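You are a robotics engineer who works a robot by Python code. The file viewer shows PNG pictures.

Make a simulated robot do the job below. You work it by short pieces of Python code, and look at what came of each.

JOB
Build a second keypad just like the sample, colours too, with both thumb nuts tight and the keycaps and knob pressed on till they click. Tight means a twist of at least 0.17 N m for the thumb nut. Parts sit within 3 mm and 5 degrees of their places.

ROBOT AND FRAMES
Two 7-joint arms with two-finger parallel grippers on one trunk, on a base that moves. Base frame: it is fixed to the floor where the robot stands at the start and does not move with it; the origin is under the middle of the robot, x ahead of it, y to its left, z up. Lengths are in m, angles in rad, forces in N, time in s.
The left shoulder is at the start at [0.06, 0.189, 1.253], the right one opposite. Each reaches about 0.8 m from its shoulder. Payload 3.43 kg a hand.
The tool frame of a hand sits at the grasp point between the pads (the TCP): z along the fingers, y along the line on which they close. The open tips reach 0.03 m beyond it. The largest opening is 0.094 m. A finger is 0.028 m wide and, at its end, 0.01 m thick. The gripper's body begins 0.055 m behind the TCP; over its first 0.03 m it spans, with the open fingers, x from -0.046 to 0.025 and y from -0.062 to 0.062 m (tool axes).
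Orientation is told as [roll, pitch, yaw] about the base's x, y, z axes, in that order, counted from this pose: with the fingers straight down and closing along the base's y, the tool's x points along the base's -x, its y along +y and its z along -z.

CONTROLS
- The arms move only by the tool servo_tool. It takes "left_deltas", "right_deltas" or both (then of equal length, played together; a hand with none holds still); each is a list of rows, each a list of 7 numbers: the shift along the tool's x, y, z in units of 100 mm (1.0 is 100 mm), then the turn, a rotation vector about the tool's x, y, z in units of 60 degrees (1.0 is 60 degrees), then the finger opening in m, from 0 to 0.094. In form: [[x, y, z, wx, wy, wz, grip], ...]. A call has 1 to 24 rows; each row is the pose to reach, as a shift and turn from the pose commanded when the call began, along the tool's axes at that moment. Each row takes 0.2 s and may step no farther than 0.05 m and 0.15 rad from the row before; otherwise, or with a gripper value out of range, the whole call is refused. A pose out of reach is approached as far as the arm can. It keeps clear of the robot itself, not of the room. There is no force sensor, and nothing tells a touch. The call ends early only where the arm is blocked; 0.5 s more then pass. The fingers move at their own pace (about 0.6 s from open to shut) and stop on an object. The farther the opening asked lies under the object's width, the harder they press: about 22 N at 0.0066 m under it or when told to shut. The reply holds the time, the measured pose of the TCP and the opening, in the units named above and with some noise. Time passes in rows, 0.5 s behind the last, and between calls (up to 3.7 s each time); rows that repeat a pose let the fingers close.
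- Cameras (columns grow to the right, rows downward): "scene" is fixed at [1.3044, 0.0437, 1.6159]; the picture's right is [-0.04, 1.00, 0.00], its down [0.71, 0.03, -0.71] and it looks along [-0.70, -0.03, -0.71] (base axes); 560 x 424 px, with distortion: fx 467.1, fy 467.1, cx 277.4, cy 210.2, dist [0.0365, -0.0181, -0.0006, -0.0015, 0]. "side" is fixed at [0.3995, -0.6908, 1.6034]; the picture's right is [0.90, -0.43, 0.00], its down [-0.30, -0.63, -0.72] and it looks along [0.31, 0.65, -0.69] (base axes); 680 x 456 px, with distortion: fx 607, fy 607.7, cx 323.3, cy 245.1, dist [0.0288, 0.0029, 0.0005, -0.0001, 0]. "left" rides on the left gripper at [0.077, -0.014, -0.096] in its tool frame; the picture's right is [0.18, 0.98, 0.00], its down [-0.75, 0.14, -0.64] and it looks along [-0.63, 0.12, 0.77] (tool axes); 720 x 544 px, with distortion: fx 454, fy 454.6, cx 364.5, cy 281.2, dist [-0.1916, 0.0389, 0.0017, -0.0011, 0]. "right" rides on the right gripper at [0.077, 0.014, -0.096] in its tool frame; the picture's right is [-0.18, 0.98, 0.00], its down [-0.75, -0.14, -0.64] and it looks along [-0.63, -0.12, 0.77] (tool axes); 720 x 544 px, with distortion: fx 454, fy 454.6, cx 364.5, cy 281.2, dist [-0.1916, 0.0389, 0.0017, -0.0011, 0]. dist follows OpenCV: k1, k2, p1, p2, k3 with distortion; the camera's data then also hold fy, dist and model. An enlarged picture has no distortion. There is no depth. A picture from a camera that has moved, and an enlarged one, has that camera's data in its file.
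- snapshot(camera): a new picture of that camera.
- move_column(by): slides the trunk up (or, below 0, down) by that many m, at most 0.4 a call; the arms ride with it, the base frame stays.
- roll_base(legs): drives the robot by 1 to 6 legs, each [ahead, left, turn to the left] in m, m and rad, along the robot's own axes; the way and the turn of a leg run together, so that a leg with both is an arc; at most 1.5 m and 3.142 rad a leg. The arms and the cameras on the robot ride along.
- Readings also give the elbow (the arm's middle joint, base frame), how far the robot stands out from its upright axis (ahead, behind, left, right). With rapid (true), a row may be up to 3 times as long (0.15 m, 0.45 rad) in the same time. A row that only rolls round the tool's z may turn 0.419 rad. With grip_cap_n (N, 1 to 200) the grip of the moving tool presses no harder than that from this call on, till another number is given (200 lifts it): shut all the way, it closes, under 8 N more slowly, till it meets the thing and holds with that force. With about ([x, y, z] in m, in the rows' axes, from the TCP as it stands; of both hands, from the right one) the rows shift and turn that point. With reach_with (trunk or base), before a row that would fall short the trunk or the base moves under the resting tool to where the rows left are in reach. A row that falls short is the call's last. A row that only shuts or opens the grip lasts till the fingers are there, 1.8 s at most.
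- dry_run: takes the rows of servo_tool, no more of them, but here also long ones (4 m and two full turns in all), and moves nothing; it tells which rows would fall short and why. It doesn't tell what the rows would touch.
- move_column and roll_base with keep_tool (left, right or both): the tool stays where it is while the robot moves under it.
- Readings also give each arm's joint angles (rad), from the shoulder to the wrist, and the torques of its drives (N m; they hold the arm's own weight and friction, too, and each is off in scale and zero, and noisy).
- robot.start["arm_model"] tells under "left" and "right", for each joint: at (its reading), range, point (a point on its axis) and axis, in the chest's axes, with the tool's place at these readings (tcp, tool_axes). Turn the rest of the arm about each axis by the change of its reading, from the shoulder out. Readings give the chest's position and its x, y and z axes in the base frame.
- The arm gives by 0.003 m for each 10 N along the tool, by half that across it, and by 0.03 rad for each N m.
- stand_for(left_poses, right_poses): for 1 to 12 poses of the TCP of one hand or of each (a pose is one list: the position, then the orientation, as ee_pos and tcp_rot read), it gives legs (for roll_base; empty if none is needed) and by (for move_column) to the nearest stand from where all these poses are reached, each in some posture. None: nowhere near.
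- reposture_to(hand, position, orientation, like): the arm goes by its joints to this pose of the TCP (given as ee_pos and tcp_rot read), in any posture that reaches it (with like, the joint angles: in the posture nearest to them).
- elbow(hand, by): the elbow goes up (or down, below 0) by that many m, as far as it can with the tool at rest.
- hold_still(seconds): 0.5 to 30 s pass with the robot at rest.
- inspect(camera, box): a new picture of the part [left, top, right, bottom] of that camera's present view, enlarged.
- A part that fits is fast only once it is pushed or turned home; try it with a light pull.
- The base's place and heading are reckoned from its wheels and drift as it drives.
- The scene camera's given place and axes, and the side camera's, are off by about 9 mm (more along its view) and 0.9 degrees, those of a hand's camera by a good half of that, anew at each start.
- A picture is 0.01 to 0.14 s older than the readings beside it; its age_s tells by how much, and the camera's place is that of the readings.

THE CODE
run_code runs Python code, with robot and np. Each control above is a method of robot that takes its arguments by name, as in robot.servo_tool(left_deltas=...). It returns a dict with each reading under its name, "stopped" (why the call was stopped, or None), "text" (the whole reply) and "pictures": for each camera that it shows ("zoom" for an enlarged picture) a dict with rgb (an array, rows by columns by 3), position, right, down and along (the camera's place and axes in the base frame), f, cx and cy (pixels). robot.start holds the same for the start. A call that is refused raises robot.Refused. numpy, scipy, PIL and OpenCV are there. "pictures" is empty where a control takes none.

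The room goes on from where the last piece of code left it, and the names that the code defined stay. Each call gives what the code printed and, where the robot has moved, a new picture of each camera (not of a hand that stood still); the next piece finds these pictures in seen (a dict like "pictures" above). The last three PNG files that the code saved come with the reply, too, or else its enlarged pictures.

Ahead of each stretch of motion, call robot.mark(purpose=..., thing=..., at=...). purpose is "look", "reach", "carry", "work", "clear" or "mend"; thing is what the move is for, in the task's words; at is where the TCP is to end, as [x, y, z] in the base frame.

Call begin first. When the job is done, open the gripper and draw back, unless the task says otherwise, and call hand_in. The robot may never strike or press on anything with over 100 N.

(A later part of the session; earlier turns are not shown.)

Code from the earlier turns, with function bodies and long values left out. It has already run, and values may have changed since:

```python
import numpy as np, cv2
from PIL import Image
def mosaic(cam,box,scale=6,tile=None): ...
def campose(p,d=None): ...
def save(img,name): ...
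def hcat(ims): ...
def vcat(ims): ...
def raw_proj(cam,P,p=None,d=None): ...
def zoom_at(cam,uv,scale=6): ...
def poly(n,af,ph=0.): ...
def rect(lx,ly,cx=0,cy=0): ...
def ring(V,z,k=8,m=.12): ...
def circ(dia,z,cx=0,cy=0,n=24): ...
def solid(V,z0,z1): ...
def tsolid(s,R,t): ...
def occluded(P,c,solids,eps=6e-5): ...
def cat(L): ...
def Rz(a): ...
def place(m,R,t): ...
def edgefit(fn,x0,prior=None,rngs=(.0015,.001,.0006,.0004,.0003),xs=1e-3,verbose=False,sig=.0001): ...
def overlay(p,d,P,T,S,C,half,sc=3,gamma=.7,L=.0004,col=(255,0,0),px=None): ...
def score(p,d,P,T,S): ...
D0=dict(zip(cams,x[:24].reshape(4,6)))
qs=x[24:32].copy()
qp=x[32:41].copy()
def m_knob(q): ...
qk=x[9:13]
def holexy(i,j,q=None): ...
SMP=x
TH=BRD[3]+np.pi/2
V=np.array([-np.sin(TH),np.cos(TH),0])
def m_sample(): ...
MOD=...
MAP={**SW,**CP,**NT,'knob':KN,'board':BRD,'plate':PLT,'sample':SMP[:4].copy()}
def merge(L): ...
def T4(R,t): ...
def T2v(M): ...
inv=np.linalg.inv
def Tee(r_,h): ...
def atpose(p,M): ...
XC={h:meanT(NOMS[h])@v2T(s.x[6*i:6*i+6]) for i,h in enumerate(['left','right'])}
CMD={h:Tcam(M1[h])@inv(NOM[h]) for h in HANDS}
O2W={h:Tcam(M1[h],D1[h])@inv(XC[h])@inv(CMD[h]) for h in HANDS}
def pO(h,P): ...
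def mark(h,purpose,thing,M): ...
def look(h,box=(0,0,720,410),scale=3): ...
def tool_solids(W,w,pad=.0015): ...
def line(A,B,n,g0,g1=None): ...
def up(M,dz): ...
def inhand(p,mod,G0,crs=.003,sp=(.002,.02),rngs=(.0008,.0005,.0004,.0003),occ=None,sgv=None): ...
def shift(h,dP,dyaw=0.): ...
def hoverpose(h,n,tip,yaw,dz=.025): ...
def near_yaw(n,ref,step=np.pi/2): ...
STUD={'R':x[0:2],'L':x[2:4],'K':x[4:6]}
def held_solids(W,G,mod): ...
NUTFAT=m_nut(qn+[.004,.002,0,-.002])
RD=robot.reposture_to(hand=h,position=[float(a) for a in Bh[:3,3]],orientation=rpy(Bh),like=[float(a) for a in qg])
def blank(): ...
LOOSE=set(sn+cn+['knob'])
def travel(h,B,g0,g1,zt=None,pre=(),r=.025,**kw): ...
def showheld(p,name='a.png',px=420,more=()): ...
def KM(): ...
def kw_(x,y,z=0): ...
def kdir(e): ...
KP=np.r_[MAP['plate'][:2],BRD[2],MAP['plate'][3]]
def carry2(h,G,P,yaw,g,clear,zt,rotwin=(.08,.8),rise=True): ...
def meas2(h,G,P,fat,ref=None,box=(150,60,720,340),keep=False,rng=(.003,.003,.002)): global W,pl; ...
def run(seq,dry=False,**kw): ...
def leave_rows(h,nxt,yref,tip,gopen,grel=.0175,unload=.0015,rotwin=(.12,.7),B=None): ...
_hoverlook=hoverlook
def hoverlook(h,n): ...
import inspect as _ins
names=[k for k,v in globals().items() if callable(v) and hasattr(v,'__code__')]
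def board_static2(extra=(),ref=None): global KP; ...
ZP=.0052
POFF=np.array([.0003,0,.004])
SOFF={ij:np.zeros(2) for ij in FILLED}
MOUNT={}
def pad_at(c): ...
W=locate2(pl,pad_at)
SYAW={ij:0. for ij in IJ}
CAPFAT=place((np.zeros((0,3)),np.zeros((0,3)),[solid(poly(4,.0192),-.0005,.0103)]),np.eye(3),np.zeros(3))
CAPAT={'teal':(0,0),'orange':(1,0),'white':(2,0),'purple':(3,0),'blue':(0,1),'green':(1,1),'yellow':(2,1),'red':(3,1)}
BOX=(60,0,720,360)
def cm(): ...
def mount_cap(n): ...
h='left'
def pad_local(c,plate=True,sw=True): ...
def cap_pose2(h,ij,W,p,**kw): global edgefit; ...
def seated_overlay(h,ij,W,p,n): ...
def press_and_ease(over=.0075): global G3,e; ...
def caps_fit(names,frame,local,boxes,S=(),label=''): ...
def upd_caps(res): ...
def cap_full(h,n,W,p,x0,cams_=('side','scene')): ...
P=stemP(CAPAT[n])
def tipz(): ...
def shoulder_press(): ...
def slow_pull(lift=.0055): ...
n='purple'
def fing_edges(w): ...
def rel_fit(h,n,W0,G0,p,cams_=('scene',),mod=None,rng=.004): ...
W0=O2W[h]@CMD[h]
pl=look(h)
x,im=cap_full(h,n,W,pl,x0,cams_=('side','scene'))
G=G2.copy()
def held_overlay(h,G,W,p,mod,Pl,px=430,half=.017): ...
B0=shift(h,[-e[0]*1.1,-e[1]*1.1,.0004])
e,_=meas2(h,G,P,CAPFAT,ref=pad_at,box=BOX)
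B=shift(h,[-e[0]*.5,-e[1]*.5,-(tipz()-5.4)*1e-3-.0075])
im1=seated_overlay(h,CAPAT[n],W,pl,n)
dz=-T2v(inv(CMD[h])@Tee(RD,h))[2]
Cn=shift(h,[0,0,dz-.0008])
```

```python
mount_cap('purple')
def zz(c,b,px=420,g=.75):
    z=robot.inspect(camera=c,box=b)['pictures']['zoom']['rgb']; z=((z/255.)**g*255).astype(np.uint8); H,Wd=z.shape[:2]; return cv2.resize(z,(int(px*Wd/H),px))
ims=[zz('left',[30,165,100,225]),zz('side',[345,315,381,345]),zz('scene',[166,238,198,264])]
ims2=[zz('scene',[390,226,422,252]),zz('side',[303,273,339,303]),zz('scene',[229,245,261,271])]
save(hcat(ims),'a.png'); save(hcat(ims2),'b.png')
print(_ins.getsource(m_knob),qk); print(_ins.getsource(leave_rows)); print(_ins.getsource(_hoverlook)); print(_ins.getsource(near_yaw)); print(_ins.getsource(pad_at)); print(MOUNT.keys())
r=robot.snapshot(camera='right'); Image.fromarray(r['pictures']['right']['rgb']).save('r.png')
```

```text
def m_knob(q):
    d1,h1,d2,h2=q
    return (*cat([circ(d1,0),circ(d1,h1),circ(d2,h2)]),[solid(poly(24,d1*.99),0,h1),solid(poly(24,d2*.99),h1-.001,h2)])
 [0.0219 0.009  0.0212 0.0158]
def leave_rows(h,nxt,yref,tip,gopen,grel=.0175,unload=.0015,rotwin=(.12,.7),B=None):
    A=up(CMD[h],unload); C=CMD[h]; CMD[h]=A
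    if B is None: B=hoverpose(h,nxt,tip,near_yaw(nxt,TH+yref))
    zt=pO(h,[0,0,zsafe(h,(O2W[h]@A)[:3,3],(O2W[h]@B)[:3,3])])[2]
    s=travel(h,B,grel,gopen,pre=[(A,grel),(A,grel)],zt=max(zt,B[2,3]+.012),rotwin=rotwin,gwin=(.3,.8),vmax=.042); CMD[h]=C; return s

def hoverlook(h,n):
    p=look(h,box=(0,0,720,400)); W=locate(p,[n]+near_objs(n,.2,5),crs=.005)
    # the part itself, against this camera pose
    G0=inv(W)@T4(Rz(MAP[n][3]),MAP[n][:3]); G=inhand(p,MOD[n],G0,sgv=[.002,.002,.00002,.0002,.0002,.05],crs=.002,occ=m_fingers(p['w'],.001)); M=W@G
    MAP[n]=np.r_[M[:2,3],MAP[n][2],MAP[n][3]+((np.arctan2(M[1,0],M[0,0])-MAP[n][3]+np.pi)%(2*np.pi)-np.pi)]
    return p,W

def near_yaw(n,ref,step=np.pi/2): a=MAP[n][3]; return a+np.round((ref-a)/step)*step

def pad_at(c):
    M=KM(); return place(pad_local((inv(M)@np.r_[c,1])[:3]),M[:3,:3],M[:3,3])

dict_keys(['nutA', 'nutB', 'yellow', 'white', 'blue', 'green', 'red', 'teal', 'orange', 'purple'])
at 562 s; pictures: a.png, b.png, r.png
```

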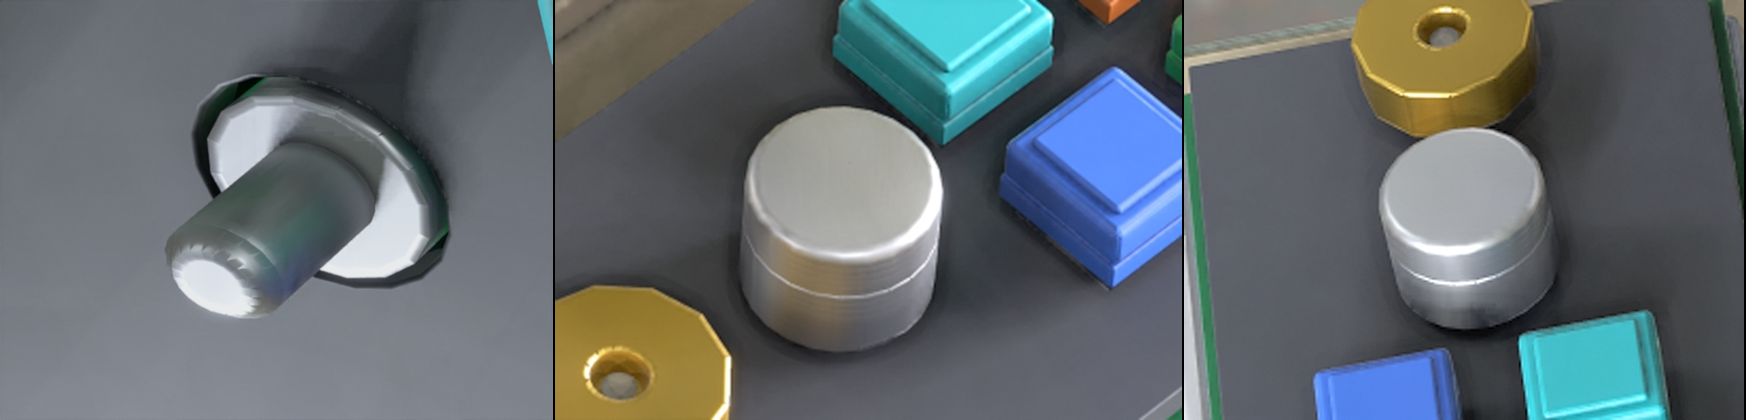

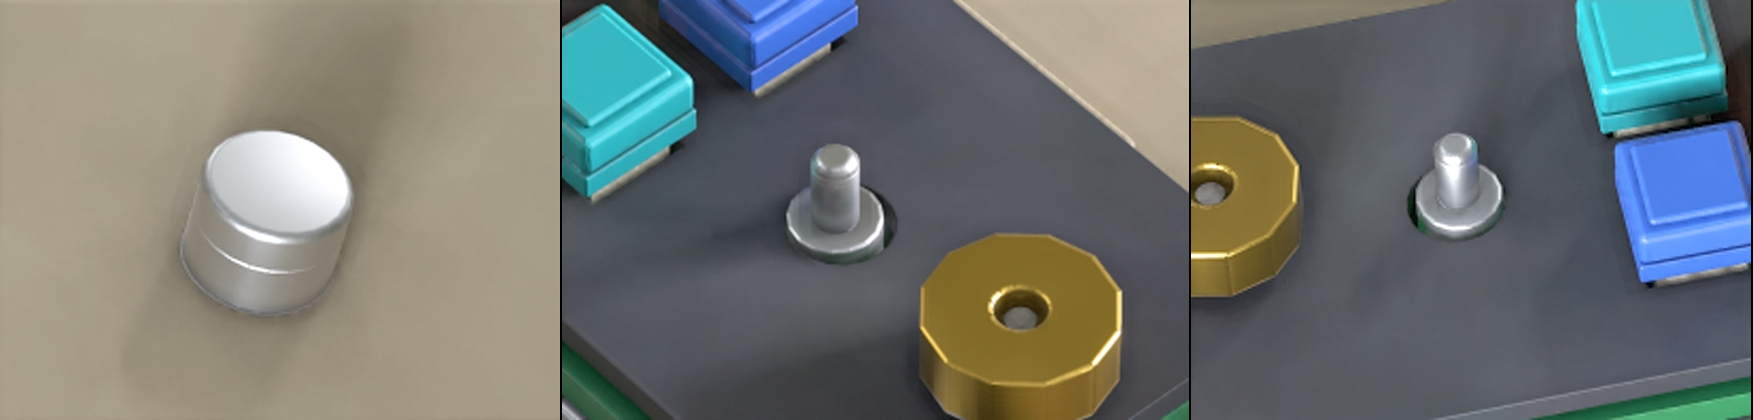

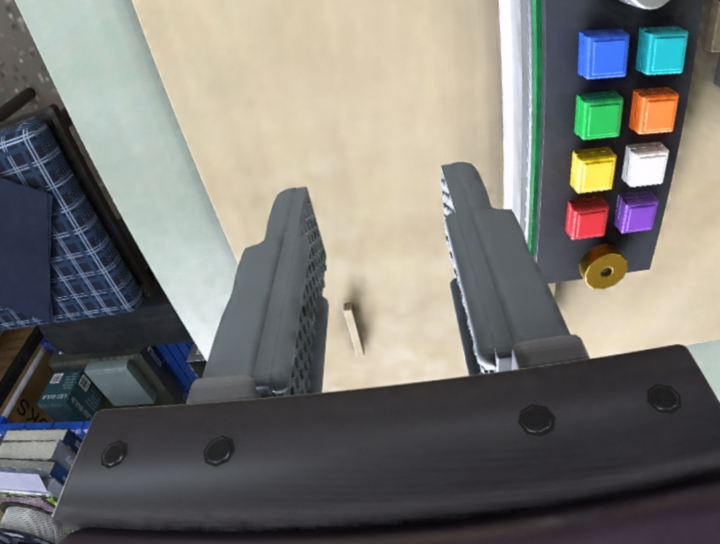

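```python
n='knob'; yk=KP[3]+.75
B=hoverpose(h,n,.005,yk,dz=.02)
zt=pO(h,[0,0,.902])[2]
s=travel(h,B,.008,.034,zt=zt,rotwin=(.1,.85),gwin=(.2,.7),vmax=.042)
print(len(s),np.round([(O2W[h]@M)[:3,3] for M,g in s],3)); print(run({h:s},dry=True)['text'][:300])
mark(h,'reach','the knob',up(O2W[h]@B,-.02)); run({h:s},grip_cap_n=200)
m0=MAP[n].copy(); p,W=hoverlook(h,n); print(m0,MAP[n]); showheld(p,'a.png',500)
```

```text
10 [[0.643 0.048 0.899]
 [0.638 0.08  0.902]
 [0.633 0.114 0.902]
 [0.629 0.148 0.902]
 [0.624 0.182 0.902]
 [0.619 0.217 0.902]
 [0.614 0.251 0.902]
 [0.61  0.286 0.9  ]
 [0.608 0.298 0.879]
 [0.608 0.298 0.868]]
every row is in reach
 > left t=564.5 n=10 w=0.0336 dz=1.2 j5,6,7 [-0.522, -0.009, -0.684] tau2 -12.6
left fit rms 0.96 n=45 tool [0.6093 0.2978 0.8683] yaw-TH -0.8312 tilt [-3.4 -6.8] vs pred [ 1.66 -1.    1.38] [-0.1 -0.3 -0. ]
held: rms 0.89 n=46 pos [ 1.84 -0.46 55.17] rot vs guess [0.  0.  0.1]
   lone part: z by picture 0.8683, by readings 0.8677
[0.6079 0.2982 0.8131 0.    ] [ 0.6079  0.2982  0.8131 -0.0001]
at 564 s; pictures: scene, left, side, a.png
```

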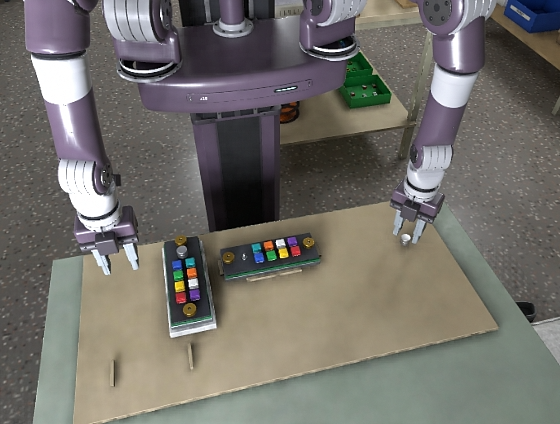

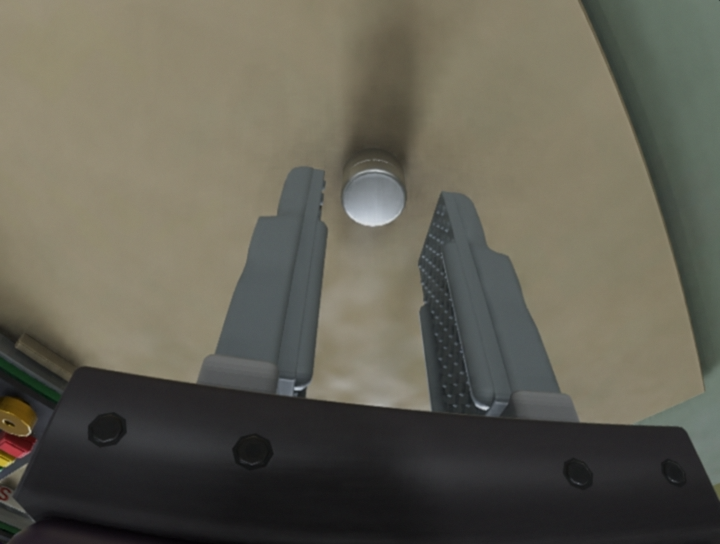

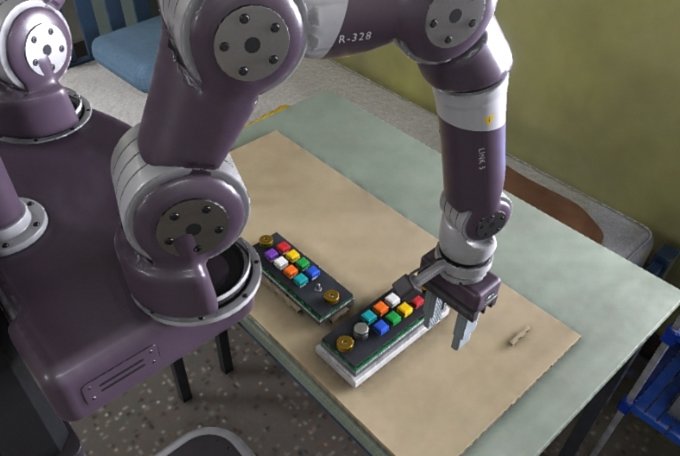

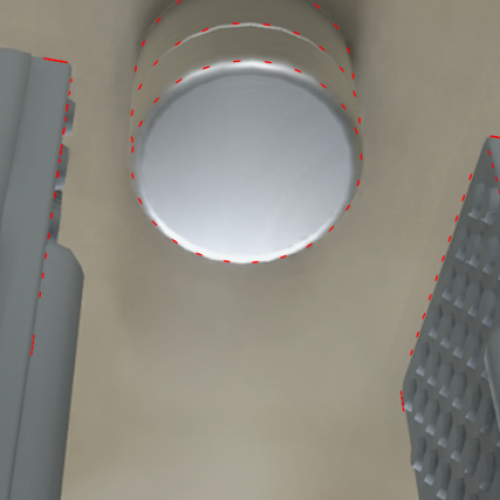

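```python
Gk=inv(W)@T4(np.eye(3),MAP[n][:3]); print(Gk[:3,3])
A=CMD[h]; B=A@T4(np.eye(3),[Gk[0,3],Gk[1,3],Gk[2,3]-.035])
run({h:line(A,B,3,.034,.028)+[(B,.012)]+[(B,.012)]})
pl=look(h); G=Gk.copy(); G[:3,3]=[0,0,.035]; G=inhand(pl,MOD[n],G,sgv=[.003,.001,.001,.0002,.0002,.0002],crs=.002); showheld(pl,'a.png',500); print(RD[h+'_joint torques'])
```

```text
[ 0.0019 -0.0005  0.055 ]
 > left t=566.7 n=5 w=0.0210 dz=1.1 j5,6,7 [-0.522, -0.009, -0.691] tau2 -12.7
held: rms 0.90 n=38 pos [-1.27 -0.05 33.79] rot vs guess [ 0.  0. -0.]
[0.58, -12.72, -5.86, -1.16, 0.18, -0.23, -0.07]
at 567 s; pictures: scene, left, side, a.png
```

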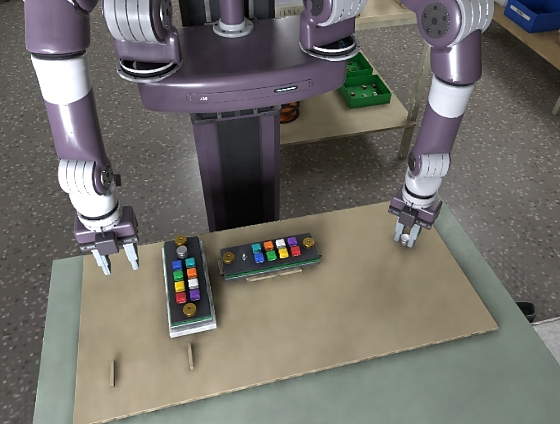

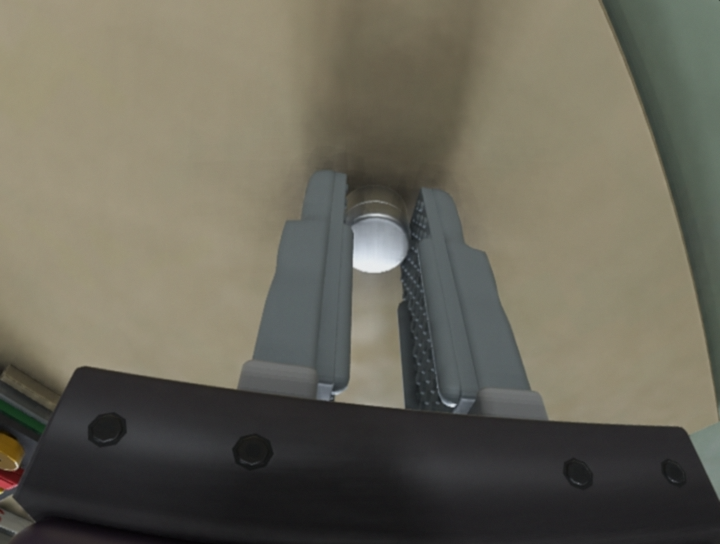

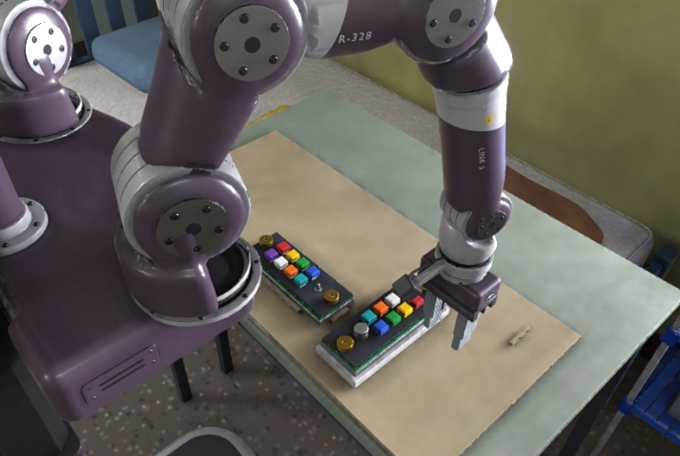

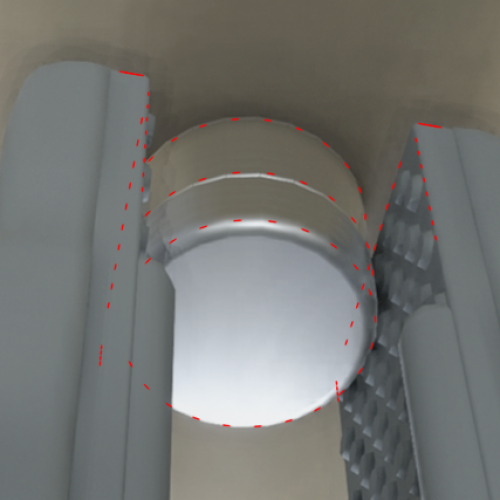

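```python
LOOSE.discard('knob')
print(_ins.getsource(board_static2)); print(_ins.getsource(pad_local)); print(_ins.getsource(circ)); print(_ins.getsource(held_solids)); print(CAPFAT[2][0], NUTFAT[2][0][1])
KP0=KP.copy(); board_static2([],ref=pad_at); print(KP0,KP)
names=list(CAPAT)
res,ims=caps_fit(names,KM()@T4(np.eye(3),[0,0,ZP]),{k:holexy(*CAPAT[k])[:2] for k in names},{'side':[255,228,345,305],'scene':[235,225,315,275]})
save(ims[0],'a.png'); save(ims[1],'b.png')
```

```text
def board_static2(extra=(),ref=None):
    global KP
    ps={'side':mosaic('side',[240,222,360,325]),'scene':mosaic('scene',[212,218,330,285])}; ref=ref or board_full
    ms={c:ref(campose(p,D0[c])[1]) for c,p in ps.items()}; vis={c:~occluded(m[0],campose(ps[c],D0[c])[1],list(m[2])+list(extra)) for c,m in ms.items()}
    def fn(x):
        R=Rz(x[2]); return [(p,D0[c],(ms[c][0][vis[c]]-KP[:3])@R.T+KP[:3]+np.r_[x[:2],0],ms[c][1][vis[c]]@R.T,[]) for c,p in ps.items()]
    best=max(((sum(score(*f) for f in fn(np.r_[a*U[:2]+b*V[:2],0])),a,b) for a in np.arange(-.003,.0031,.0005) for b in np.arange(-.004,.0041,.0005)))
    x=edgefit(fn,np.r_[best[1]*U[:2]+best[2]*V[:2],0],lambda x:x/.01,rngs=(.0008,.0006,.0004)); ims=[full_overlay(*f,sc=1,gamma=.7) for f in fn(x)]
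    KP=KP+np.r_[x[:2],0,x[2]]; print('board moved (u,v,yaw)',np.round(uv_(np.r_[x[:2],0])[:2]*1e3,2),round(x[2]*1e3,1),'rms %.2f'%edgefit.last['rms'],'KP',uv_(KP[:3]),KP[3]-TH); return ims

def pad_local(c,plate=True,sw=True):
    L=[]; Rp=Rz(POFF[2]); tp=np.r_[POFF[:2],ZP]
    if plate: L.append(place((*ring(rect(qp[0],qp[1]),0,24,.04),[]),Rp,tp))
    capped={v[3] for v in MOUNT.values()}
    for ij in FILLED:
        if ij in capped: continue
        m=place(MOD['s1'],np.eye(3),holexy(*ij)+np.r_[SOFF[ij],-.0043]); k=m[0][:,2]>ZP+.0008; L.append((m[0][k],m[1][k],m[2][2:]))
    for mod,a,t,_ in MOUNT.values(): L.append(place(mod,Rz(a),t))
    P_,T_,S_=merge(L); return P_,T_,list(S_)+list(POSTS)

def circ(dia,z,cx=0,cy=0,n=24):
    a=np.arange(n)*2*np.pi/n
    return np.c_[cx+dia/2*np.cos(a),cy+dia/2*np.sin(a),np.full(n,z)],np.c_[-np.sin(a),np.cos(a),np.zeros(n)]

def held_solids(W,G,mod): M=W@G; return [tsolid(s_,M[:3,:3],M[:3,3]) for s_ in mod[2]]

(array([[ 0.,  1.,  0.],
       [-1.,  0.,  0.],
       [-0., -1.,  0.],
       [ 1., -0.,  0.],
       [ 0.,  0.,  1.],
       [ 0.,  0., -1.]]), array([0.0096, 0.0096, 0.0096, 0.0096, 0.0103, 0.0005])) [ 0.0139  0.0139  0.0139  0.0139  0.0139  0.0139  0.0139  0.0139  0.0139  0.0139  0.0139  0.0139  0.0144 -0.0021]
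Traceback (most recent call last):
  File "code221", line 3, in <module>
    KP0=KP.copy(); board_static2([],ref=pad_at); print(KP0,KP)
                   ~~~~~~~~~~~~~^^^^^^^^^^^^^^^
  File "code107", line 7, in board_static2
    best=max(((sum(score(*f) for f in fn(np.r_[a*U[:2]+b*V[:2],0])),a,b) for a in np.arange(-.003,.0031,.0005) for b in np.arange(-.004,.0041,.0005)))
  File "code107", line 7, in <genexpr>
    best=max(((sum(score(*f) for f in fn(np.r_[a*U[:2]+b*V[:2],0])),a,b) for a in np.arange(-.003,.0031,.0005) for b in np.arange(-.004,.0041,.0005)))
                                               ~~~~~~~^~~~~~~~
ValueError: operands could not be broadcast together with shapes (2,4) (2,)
at 567 s; pictures: 3317_zoom.png, 3318_zoom.png, 3319_zoom.png
```

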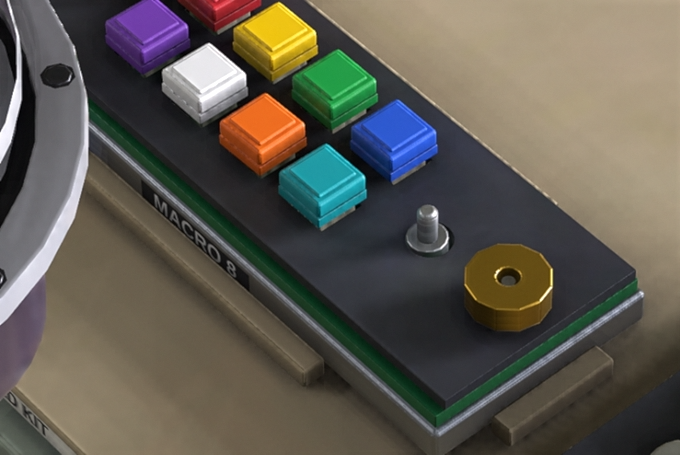

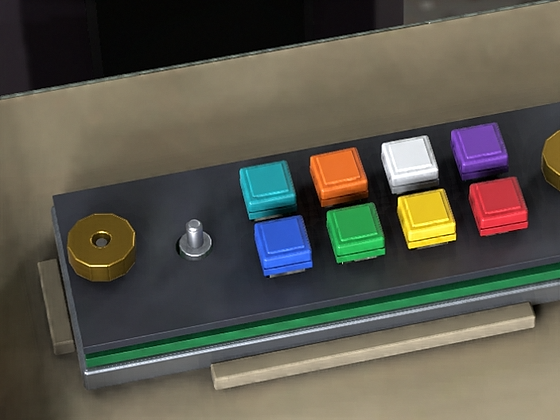

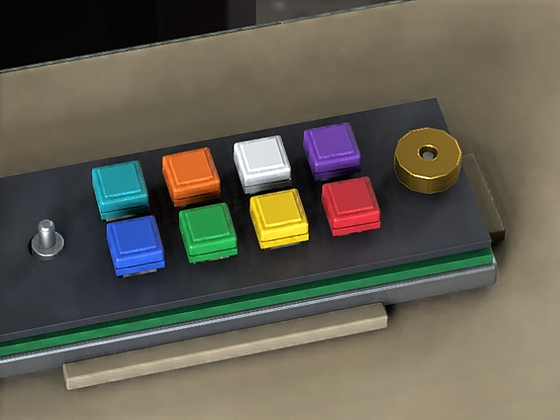

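```python
print(TH,V); U=np.array([V[1],-V[0],0.]); print(U,np.cos(TH),np.sin(TH))
KP0=KP.copy(); board_static2([],ref=pad_at); print(KP0,KP)
names=list(CAPAT)
res,ims=caps_fit(names,KM()@T4(np.eye(3),[0,0,ZP]),{k:holexy(*CAPAT[k])[:2] for k in names},{'side':[255,228,345,305],'scene':[235,225,315,275]})
save(ims[0],'a.png'); save(ims[1],'b.png')
```

```text
0.28656516020942613 [-0.2827  0.9592  0.    ]
[0.9592 0.2827 0.    ] 0.9592204209276779 0.2826591305359309
board moved (u,v,yaw) [ 0.29 -0.01] 4.2 rms 1.14 KP [ 0.6442 -0.1959  0.8315] -1.5756904915078715
[ 0.673  -0.0059  0.8315 -1.2933] [ 0.6733 -0.0058  0.8315 -1.2891]
 teal    dx,dy,foot over plate, yaw [-0.    0.07  3.35  0.76] rms 1.21 [96, 94]
 orange  dx,dy,foot over plate, yaw [ 0.18  0.04  3.28 34.96] rms 1.15 [97, 93]
 white   dx,dy,foot over plate, yaw [0.1  0.18 3.16 4.58] rms 1.14 [95, 92]
 purple  dx,dy,foot over plate, yaw [ 0.34  0.15  3.42 -1.77] rms 1.18 [97, 93]
 blue    dx,dy,foot over plate, yaw [-0.15 -0.09  3.23 -6.16] rms 1.10 [96, 91]
 green   dx,dy,foot over plate, yaw [-0.06  0.24  3.24  1.53] rms 1.17 [98, 95]
 yellow  dx,dy,foot over plate, yaw [ 0.2  -0.27  3.09  5.68] rms 1.08 [96, 95]
 red     dx,dy,foot over plate, yaw [  0.23   0.25   3.27 -10.61] rms 1.14 [97, 94]
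at 567 s; pictures: a.png, b.png
```

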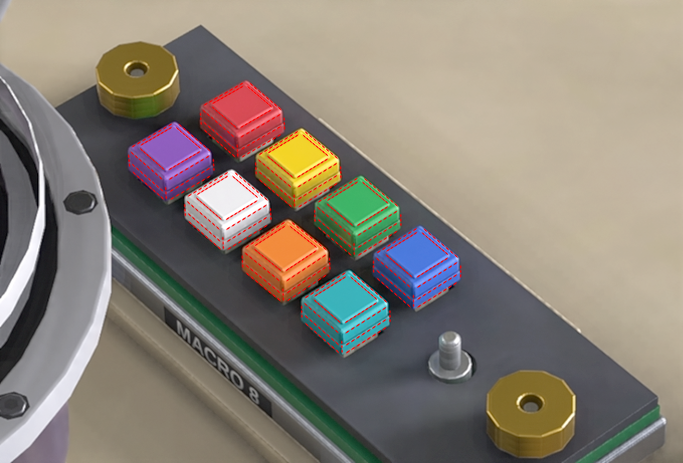

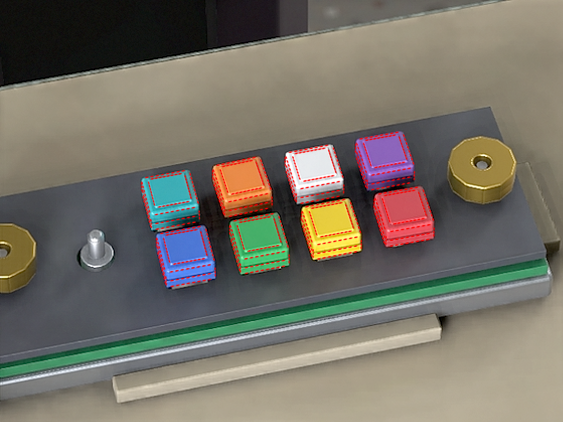

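```python
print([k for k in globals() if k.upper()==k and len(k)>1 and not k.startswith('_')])
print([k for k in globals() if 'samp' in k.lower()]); print(SOFF); blank()
```

```text
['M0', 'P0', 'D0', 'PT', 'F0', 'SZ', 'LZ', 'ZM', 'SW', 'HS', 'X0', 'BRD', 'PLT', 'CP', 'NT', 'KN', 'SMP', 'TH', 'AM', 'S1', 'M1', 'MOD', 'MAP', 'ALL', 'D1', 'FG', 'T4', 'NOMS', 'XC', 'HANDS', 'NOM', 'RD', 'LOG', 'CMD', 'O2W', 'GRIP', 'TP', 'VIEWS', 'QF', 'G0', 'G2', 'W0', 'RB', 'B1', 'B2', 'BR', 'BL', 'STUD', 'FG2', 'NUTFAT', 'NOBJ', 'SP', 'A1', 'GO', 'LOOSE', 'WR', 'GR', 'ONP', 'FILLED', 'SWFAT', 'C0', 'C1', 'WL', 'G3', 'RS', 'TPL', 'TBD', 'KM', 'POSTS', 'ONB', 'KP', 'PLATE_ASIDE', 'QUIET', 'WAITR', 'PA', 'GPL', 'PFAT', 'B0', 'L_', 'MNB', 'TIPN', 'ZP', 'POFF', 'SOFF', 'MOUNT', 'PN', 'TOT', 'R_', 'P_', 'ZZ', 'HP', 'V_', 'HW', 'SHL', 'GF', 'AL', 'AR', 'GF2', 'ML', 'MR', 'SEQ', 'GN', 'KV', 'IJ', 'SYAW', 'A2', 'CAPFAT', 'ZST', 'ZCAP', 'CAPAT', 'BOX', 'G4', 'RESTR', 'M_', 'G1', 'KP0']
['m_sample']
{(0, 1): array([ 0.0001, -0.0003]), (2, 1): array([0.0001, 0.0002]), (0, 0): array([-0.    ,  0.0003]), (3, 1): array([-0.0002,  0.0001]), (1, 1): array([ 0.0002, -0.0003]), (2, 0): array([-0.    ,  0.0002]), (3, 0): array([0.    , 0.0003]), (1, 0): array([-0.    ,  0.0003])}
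at 567 s; pictures: none, as the robot has not moved
```

```python
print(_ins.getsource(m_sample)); print(MAP.keys()); print(MAP.get('sample'),SMP,SYAW,qp,POFF); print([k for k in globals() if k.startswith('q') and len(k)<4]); print(qs if 'qs' in globals() else None); blank()
```

```text
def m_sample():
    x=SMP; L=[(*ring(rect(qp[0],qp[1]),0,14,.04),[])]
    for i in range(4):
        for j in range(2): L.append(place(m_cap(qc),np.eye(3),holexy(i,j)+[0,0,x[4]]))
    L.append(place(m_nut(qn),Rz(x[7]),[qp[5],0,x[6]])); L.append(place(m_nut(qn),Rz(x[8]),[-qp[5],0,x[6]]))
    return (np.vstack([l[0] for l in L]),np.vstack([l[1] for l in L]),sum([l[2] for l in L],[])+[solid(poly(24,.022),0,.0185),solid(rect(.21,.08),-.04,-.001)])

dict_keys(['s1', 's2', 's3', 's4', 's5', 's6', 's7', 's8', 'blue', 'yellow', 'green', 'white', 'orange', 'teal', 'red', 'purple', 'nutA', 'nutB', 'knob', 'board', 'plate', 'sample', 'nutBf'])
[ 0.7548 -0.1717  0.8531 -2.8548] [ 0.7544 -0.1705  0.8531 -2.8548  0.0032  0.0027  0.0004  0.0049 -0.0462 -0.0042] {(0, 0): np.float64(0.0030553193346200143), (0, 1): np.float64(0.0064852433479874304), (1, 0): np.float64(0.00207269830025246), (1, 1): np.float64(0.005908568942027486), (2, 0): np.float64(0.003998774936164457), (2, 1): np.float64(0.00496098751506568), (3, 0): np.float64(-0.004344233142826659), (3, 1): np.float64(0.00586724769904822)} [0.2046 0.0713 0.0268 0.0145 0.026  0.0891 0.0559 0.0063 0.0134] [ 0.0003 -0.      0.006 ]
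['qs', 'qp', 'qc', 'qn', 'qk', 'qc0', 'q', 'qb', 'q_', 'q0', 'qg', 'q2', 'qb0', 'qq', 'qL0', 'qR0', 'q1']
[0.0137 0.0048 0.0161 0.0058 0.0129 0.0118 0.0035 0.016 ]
at 567 s; pictures: none, as the robot has not moved
```

```python
Wr=O2W['right']@CMD['right']; Sr=tool_solids(Wr,RD['right_width'],.003)+[tsolid(solid(rect(.22,.16,.01,0),-.2,-.05),Wr[:3,:3],Wr[:3,3])]
bx={'side':[315,280,440,375],'scene':[158,232,220,330]}
ps={c:mosaic(c,b) for c,b in bx.items()}; ms=m_sample(); npl=len(ring(rect(qp[0],qp[1]),0,14,.04)[0])
def fnS(x):
    m=place((ms[0][:npl],ms[1][:npl],ms[2]),Rz(SMP[3]+x[3]),SMP[:3]+x[:3]); return [(p,D0[c],m[0],m[1],m[2]+Sr) for c,p in ps.items()]
xs_=edgefit(fnS,np.zeros(4),lambda x:x/np.array([.005,.005,.0005,.02]),rngs=(.0015,.001,.0006,.0004)); print(xs_,edgefit.last['rms'],edgefit.last['n'])
FS=T4(Rz(SMP[3]+xs_[3]),SMP[:3]+xs_[:3])
resS,ims=caps_fit(names,FS,{k:holexy(*CAPAT[k])[:2] for k in names},bx,S=Sr+place(([np.zeros((0,3))][0],np.zeros((0,3)),[solid(poly(24,.022,qp[6],0),0,.0185)]),FS[:3,:3],FS[:3,3])[2] if False else Sr,label='sample')
save(ims[0],'a.png'); save(ims[1],'b.png')
```

```text
[ 0.0005 -0.0007  0.      0.0006] 0.773350078981939 [23, 51]
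sample teal    dx,dy,foot over plate, yaw [ 0.17  0.16  3.39 -1.61] rms 1.22 [10, 104]
sample orange  dx,dy,foot over plate, yaw [-10.51  -0.56  17.32  -0.9 ] rms 1.14 [0, 103]
sample white   dx,dy,foot over plate, yaw [-7.04 -0.42 13.49  8.4 ] rms 1.11 [0, 98]
sample purple  dx,dy,foot over plate, yaw [-6.78 -0.46 12.08 -4.45] rms 1.13 [0, 99]
sample blue    dx,dy,foot over plate, yaw [  0.2    0.23   3.44 -14.69] rms 1.25 [10, 103]
sample green   dx,dy,foot over plate, yaw [-15.67  -1.64  23.91  17.82] rms 1.04 [0, 102]
sample yellow  dx,dy,foot over plate, yaw [-13.86  -1.58  22.41  14.66] rms 1.12 [0, 97]
sample red     dx,dy,foot over plate, yaw [ -4.01  -0.35   8.22 -14.03] rms 1.14 [0, 96]
at 567 s; pictures: a.png, b.png
```

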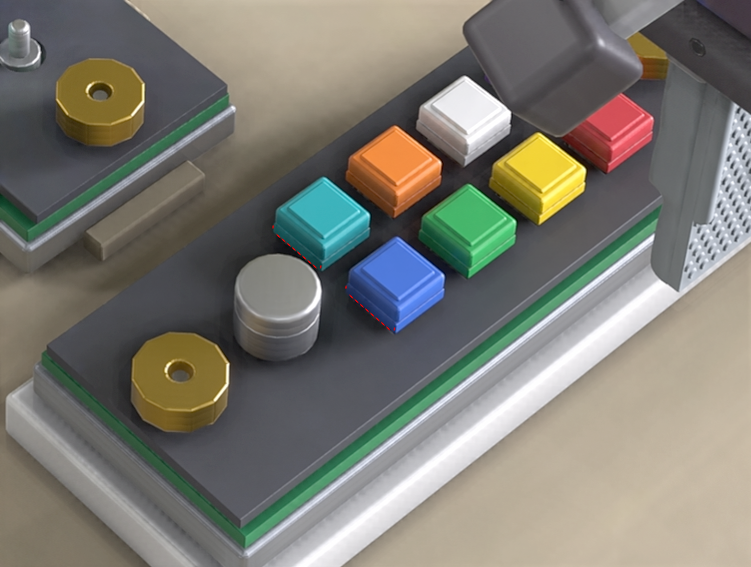

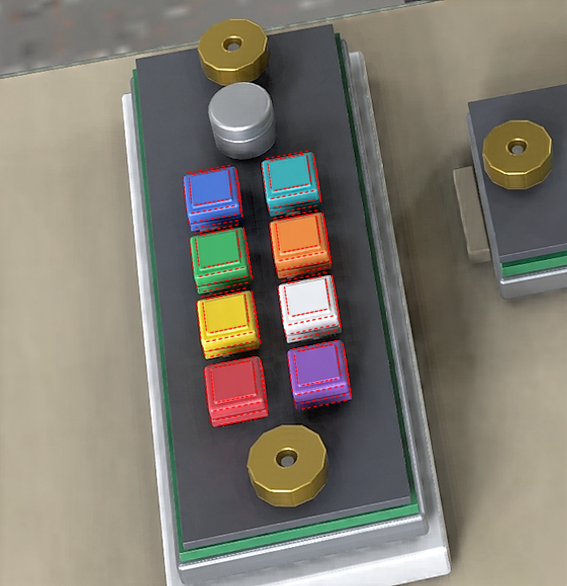

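```python
def m_shaft(x,cp,full=True):
    C=kw_(x[0],x[1],0); d=cp-C; d[2]=0; d/=np.linalg.norm(d); nn=np.array([-d[1],d[0],0]); L=[]
    for s_ in (1,-1):
        z=np.linspace(.009,.016,10); L.append((C+s_*nn*x[2]/2+np.c_[np.zeros((10,2)),z],np.tile([0,0,1.],(10,1))))
    c_=circ(x[3],x[4],n=32); L.append((c_[0]+C,c_[1]))
    c_=circ(x[2]*.8,x[5],n=24); k=(c_[0]@d)<-.001; L.append((c_[0][k]+C,c_[1][k]))
    return (*cat(L),[tsolid(solid(poly(16,x[2]*.9),x[4],x[5]-.001),np.eye(3),C)])
Zs=[]
for c in ('side','scene'):
    z=zoom_at(c,raw_proj(c,kw_(*STUD['K'],.01),d=D0[c])[0]); cp=campose(z,D0[c])[1]; kp=pad_at(cp)
    xp=edgefit(lambda x:[(z,D0[c],kp[0]+np.r_[x,0],kp[1],list(kp[2]))],np.zeros(2),lambda x:x/.001,rngs=(.001,.0006,.0004)); Zs.append((z,D0[c],np.r_[xp,0],cp)); print(c,xp)
xs0=np.r_[STUD['K'],.006,.012,.0076,.0178]
def fnK(x): return [(z,d,*place(m_shaft(x,cp),np.eye(3),o)) for z,d,o,cp in Zs]
xk=edgefit(fnK,xs0,lambda x:(x-xs0)/.002,rngs=(.0008,.0005,.0004,.0003)); print(np.round(xk*1e3,2),edgefit.last['rms'],edgefit.last['n'])
ims=[overlay(*f,kw_(*STUD['K'],.011),.012,px=400,L=.0002) for f in fnK(xk)]
W0=O2W[h]@CMD[h]; Gn,im=rel_fit(h,n,W0,G,pl); save(hcat(ims),'a.png'); save(im,'b.png')
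```

```text
side [-0.0001  0.0001]
scene [-0.     -0.0001]
Traceback (most recent call last):
  File "code226", line 14, in <module>
    xk=edgefit(fnK,xs0,lambda x:(x-xs0)/.002,rngs=(.0008,.0005,.0004,.0003)); print(np.round(xk*1e3,2),edgefit.last['rms'],edgefit.last['n'])
  File "code11", line 75, in edgefit
    s=least_squares(r,x,x_scale=xs,max_nfev=12,diff_step=None); x=s.x
  File "code11", line 71, in r
    out=[((proj(p,P[m[0]],d)-m[1])*m[2]).sum(1)/m[3] for (p,d,P,T,S),m in zip(fn(x),M) if len(m[0])]
                  ~^^^^^^
IndexError: index 60 is out of bounds for axis 0 with size 60
at 567 s; pictures: 3341_zoom.png, 3342_zoom.png
```

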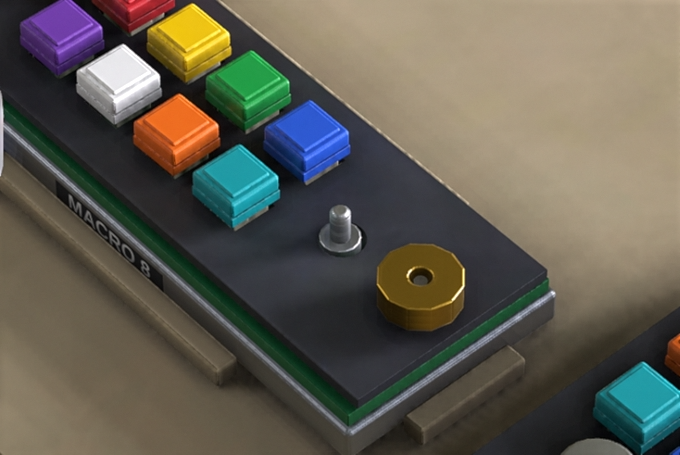

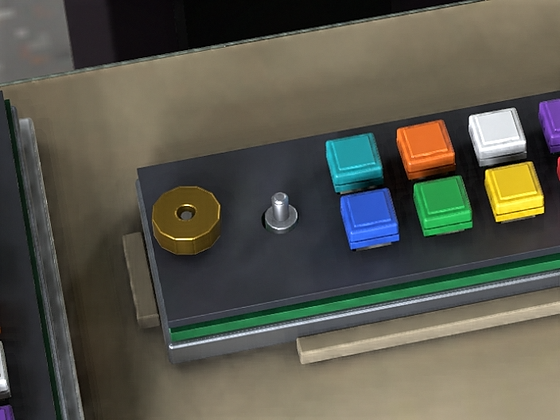

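```python
def m_shaft(x,cp):
    C=kw_(x[0],x[1],0); d=cp-kw_(*STUD['K'],0); d[2]=0; d/=np.linalg.norm(d); nn=np.array([-d[1],d[0],0]); L=[]
    for s_ in (1,-1):
        z=np.linspace(.009,.016,10); L.append((C+s_*nn*x[2]/2+np.c_[np.zeros((10,2)),z],np.tile([0,0,1.],(10,1))))
    c_=circ(x[3],x[4],n=32); L.append((c_[0]+C,c_[1]))
    k=(circ(2.,0,n=24)[0]@d)<-.4; c_=circ(x[2]*.8,x[5],n=24); L.append((c_[0][k]+C,c_[1][k]))
    return (*cat(L),[tsolid(solid(poly(16,x[2]*.9),x[4],x[5]-.001),np.eye(3),C)])
xk=edgefit(fnK,xs0,lambda x:(x-xs0)/.002,rngs=(.0008,.0005,.0004,.0003)); print(np.round(xk*1e3,2),edgefit.last['rms'],edgefit.last['n'])
ims=[overlay(*f,kw_(*STUD['K'],.011),.012,px=400,L=.0002) for f in fnK(xk)]
save(hcat(ims),'a.png')
W0=O2W[h]@CMD[h]; Gn,im=rel_fit(h,n,W0,G,pl); save(im,'b.png')
```

```text
[55.65  0.03  6.03 12.01  6.33 17.07] 0.5982455098987376 [56, 52]
   scene finger offset [-0.56 -0.12] rms 0.76 [63]
   part in tool [-1.93  0.18 34.82] yaw -0.550 rms 1.01 [39, 35]
at 567 s; pictures: a.png, b.png
```

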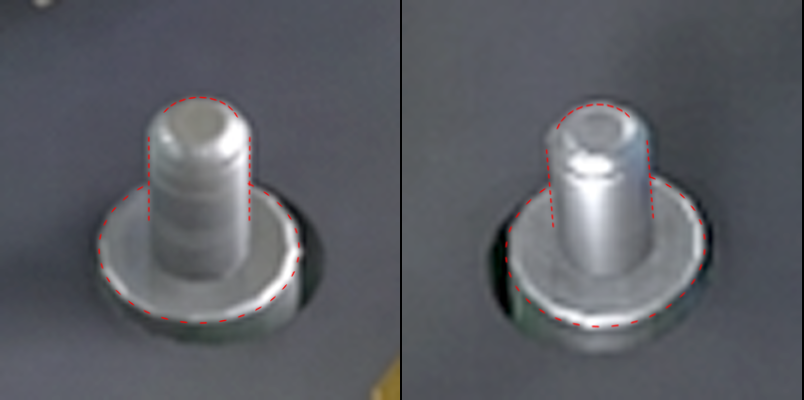

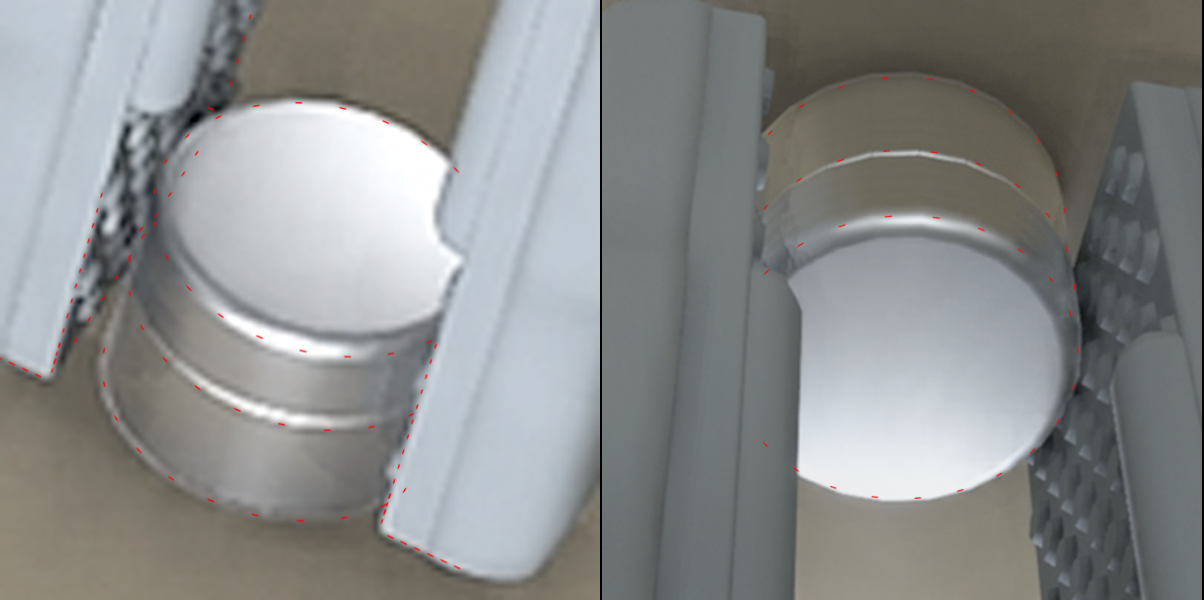

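```python
G=Gn.copy(); G[1,3]=.0001; G[:3,:3]=np.diag([-1.,1,-1])
KNOBFAT=(None,None,[solid(poly(24,.0235),-.0005,.0168)])
ZK=.0178; P=kw_(xk[0],xk[1],ZK)
seq,B=carry2(h,G,P,KP[3],.012,.0045,.905,rotwin=(.08,.7)); print(len(seq),np.round([(O2W[h]@M)[:3,3] for M,g in seq],3)); print(run({h:seq},dry=True)['text'][:200])
mark(h,'carry','the knob onto its shaft',up(O2W[h]@B,-.012)); run({h:seq})
e,ya=meas2(h,G,P,KNOBFAT,ref=pad_at,box=(100,40,720,400),keep=True,rng=(.004,.004,.003))
G1=inhand(pl,MOD[n],G,sgv=[.002,.002,.00002,.0002,.0002,.0002],crs=.001)
save(held_overlay(h,G1,W,pl,MOD[n],P,half=.022),'a.png')
```

```text
13 [[ 0.606  0.299  0.865]
 [ 0.607  0.293  0.898]
 [ 0.615  0.259  0.905]
 [ 0.624  0.222  0.905]
 [ 0.632  0.186  0.905]
 [ 0.64   0.149  0.905]
 [ 0.649  0.113  0.905]
 [ 0.657  0.076  0.905]
 [ 0.666  0.04   0.905]
 [ 0.674  0.003  0.905]
 [ 0.683 -0.034  0.905]
 [ 0.688 -0.056  0.898]
 [ 0.688 -0.057  0.889]]
every row is in reach
 > left t=570.6 n=13 w=0.0210 dz=1.2 j5,6,7 [0.016, 0.089, -0.843] tau2 -15.2
left rms 0.96 n=318 yaw -1.5783 tilt [-2.7 -3.7] vs pred [-0.6 -0.5 -0.5]
   part vs target [-0.55  0.69  3.95] yaw -2.6 mrad
held: rms 0.94 n=35 pos [-2.01  0.07 34.82] rot vs guess [0. 0. 0.]
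at 571 s; pictures: scene, left, side, a.png
```

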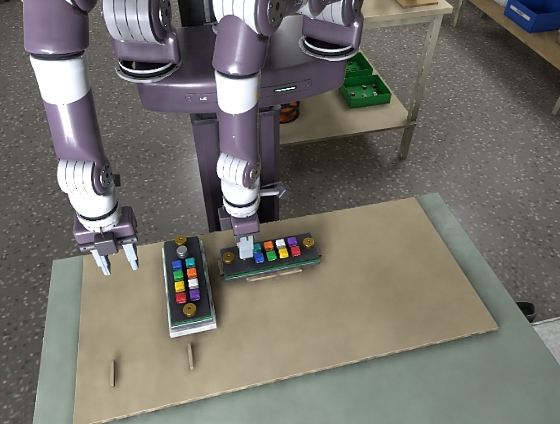

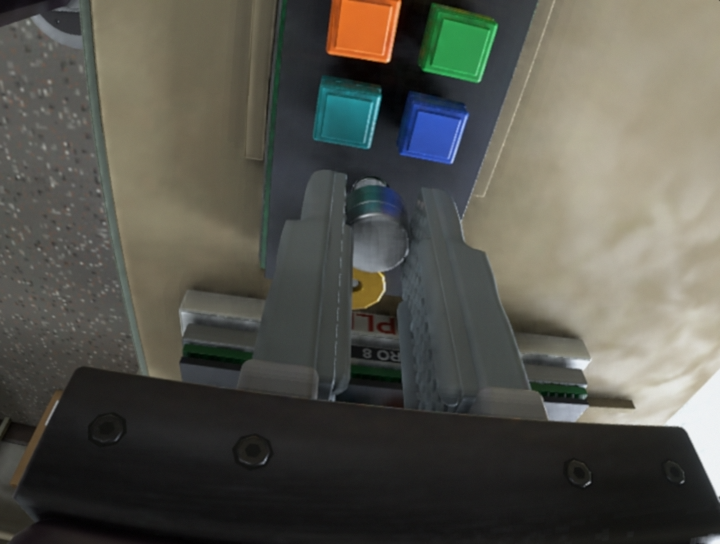

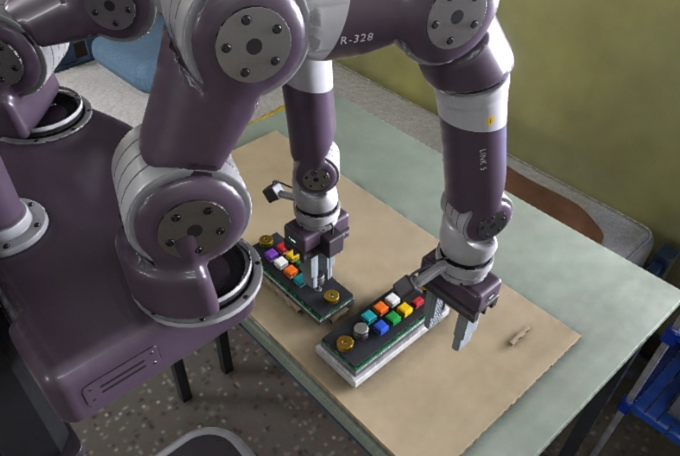

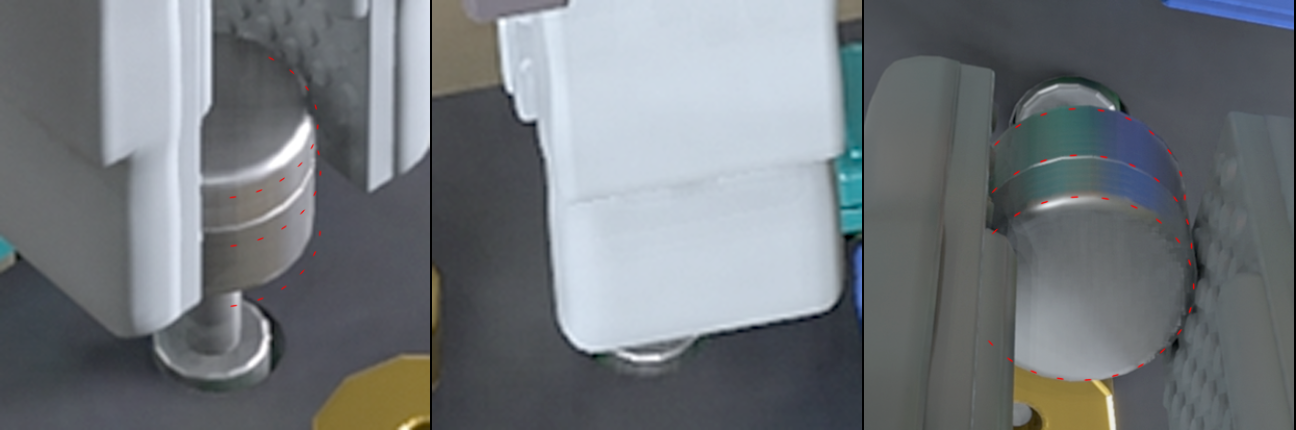

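```python
def knob_fit(W,G,p,x0=None):
    M=W@G; S=tool_solids(W,RD[h+'_width']+.001,.0003); held=held_solids(W,G,KNOBFAT); Z=[]
    c='side'; z=zoom_at(c,raw_proj(c,kw_(xk[0],xk[1],.016),d=D0[c])[0]); cp=campose(z,D0[c])[1]; kp=merge([pad_at(cp),m_shaft(xk,cp)])
    big=[tsolid(solid(rect(.11,.14,.0,0),-.2,-.05),W[:3,:3],W[:3,3])]+tool_solids(W,RD[h+'_width']+.001,.002)
    xp=edgefit(lambda x:[(z,D0[c],kp[0]+np.r_[x,0],kp[1],list(kp[2])+big+held)],np.zeros(2),lambda x:x/.001,rngs=(.001,.0006,.0004)); o=np.r_[xp,0]; print('   side ref',np.round(xp*1e3,2),edgefit.last['n'])
    mod=(*cat([circ(qk[0],0,n=60),circ(qk[0],qk[1],n=60),circ(qk[2],qk[3],n=60)]),MOD['knob'][2]); q=atpose(p,W@XC[h]); m=place(mod,np.eye(3),M[:3,3])
    v1=~occluded(m[0],cp,S+m[2]); v2=~occluded(m[0],q['position'],S+m[2])
    def fn(x): return [(z,D0[c],mod[0][v1]+x+o,mod[1][v1],[]),(q,None,mod[0][v2]+x,mod[1][v2],[])]
    r=M[:3,3]+[0,0,.008]-q['position']; r/=-r[2]
    t=max((sum(score(*f) for f in fn(M[:3,3]+r*t)[:1]),t) for t in np.arange(-.003,.0031,.0002))[1]
    x=edgefit(fn,M[:3,3]+r*t,rngs=(.0005,.0004,.0003)); Gn=G.copy(); Gn[:3,3]=(inv(W)@np.r_[x,1])[:3]
    print('   knob vs shaft top',np.round(kdir(x-P)*1e3,2),'grip',np.round(Gn[:3,3]*1e3,2),'rms %.2f'%edgefit.last['rms'],edgefit.last['n'])
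    f=fn(x); sh=place(m_shaft(xk,cp),np.eye(3),o); sh2=m_shaft(xk,q['position']); va=~occluded(sh[0],cp,S+place(mod,np.eye(3),x)[2]+sh[2]); vb=~occluded(sh2[0],q['position'],S+place(mod,np.eye(3),x)[2]+sh2[2])
    return x,Gn,hcat([overlay(z,D0[c],np.vstack([f[0][2],sh[0][va]]),np.vstack([f[0][3],sh[1][va]]),[],x+[0,0,.002],.02,px=560,L=.0002),overlay(q,None,np.vstack([f[1][2],sh2[0][vb]]),np.vstack([f[1][3],sh2[1][vb]]),[],x+[0,0,.004],.02,px=560,L=.0002)])
x,Gn,im=knob_fit(W,G1,pl); save(im,'a.png')
```

```text
side ref [-0.04  0.12] [248]
   knob vs shaft top [-1.4   0.55  5.24] grip [-1.09 -0.04 33.52] rms 0.92 [61, 81]
at 571 s; pictures: a.png
```

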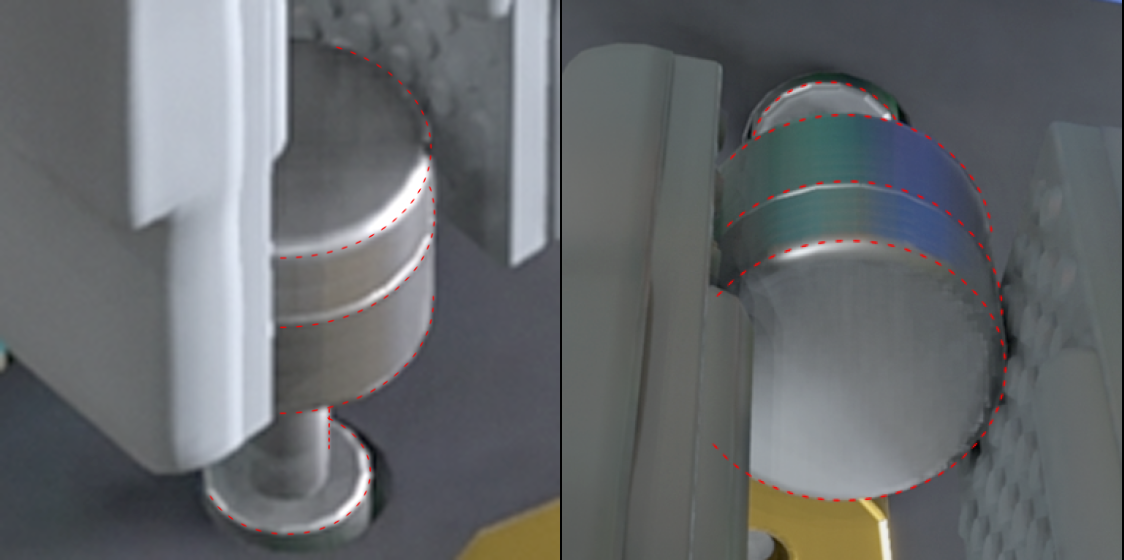

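```python
G=Gn; e=x-P
B=shift(h,[-e[0],-e[1],.001-e[2]]); run({h:line(CMD[h],B,2,.012)+[(B,.012)]})
KBOX=(100,0,720,330); meas2(h,G,P,KNOBFAT,ref=pad_at,box=KBOX); x,Gn,im=knob_fit(W,G,pl); save(im,'a.png')
```

```text
> left t=571.5 n=3 w=0.0210 dz=1.1 j5,6,7 [0.012, 0.086, -0.834] tau2 -15.0
left rms 1.02 n=389 yaw -1.5782 tilt [-2.1 -1.1] vs pred [-0.3 -1.   1.4]
   part vs target [ 0.07 -1.24  0.87] yaw -2.5 mrad
   side ref [-0.01 -0.1 ] [174]
   knob vs shaft top [ 0.27 -1.36  0.7 ] grip [-1.29 -0.16 33.69] rms 0.98 [53, 83]
at 572 s; pictures: scene, left, side, a.png
```

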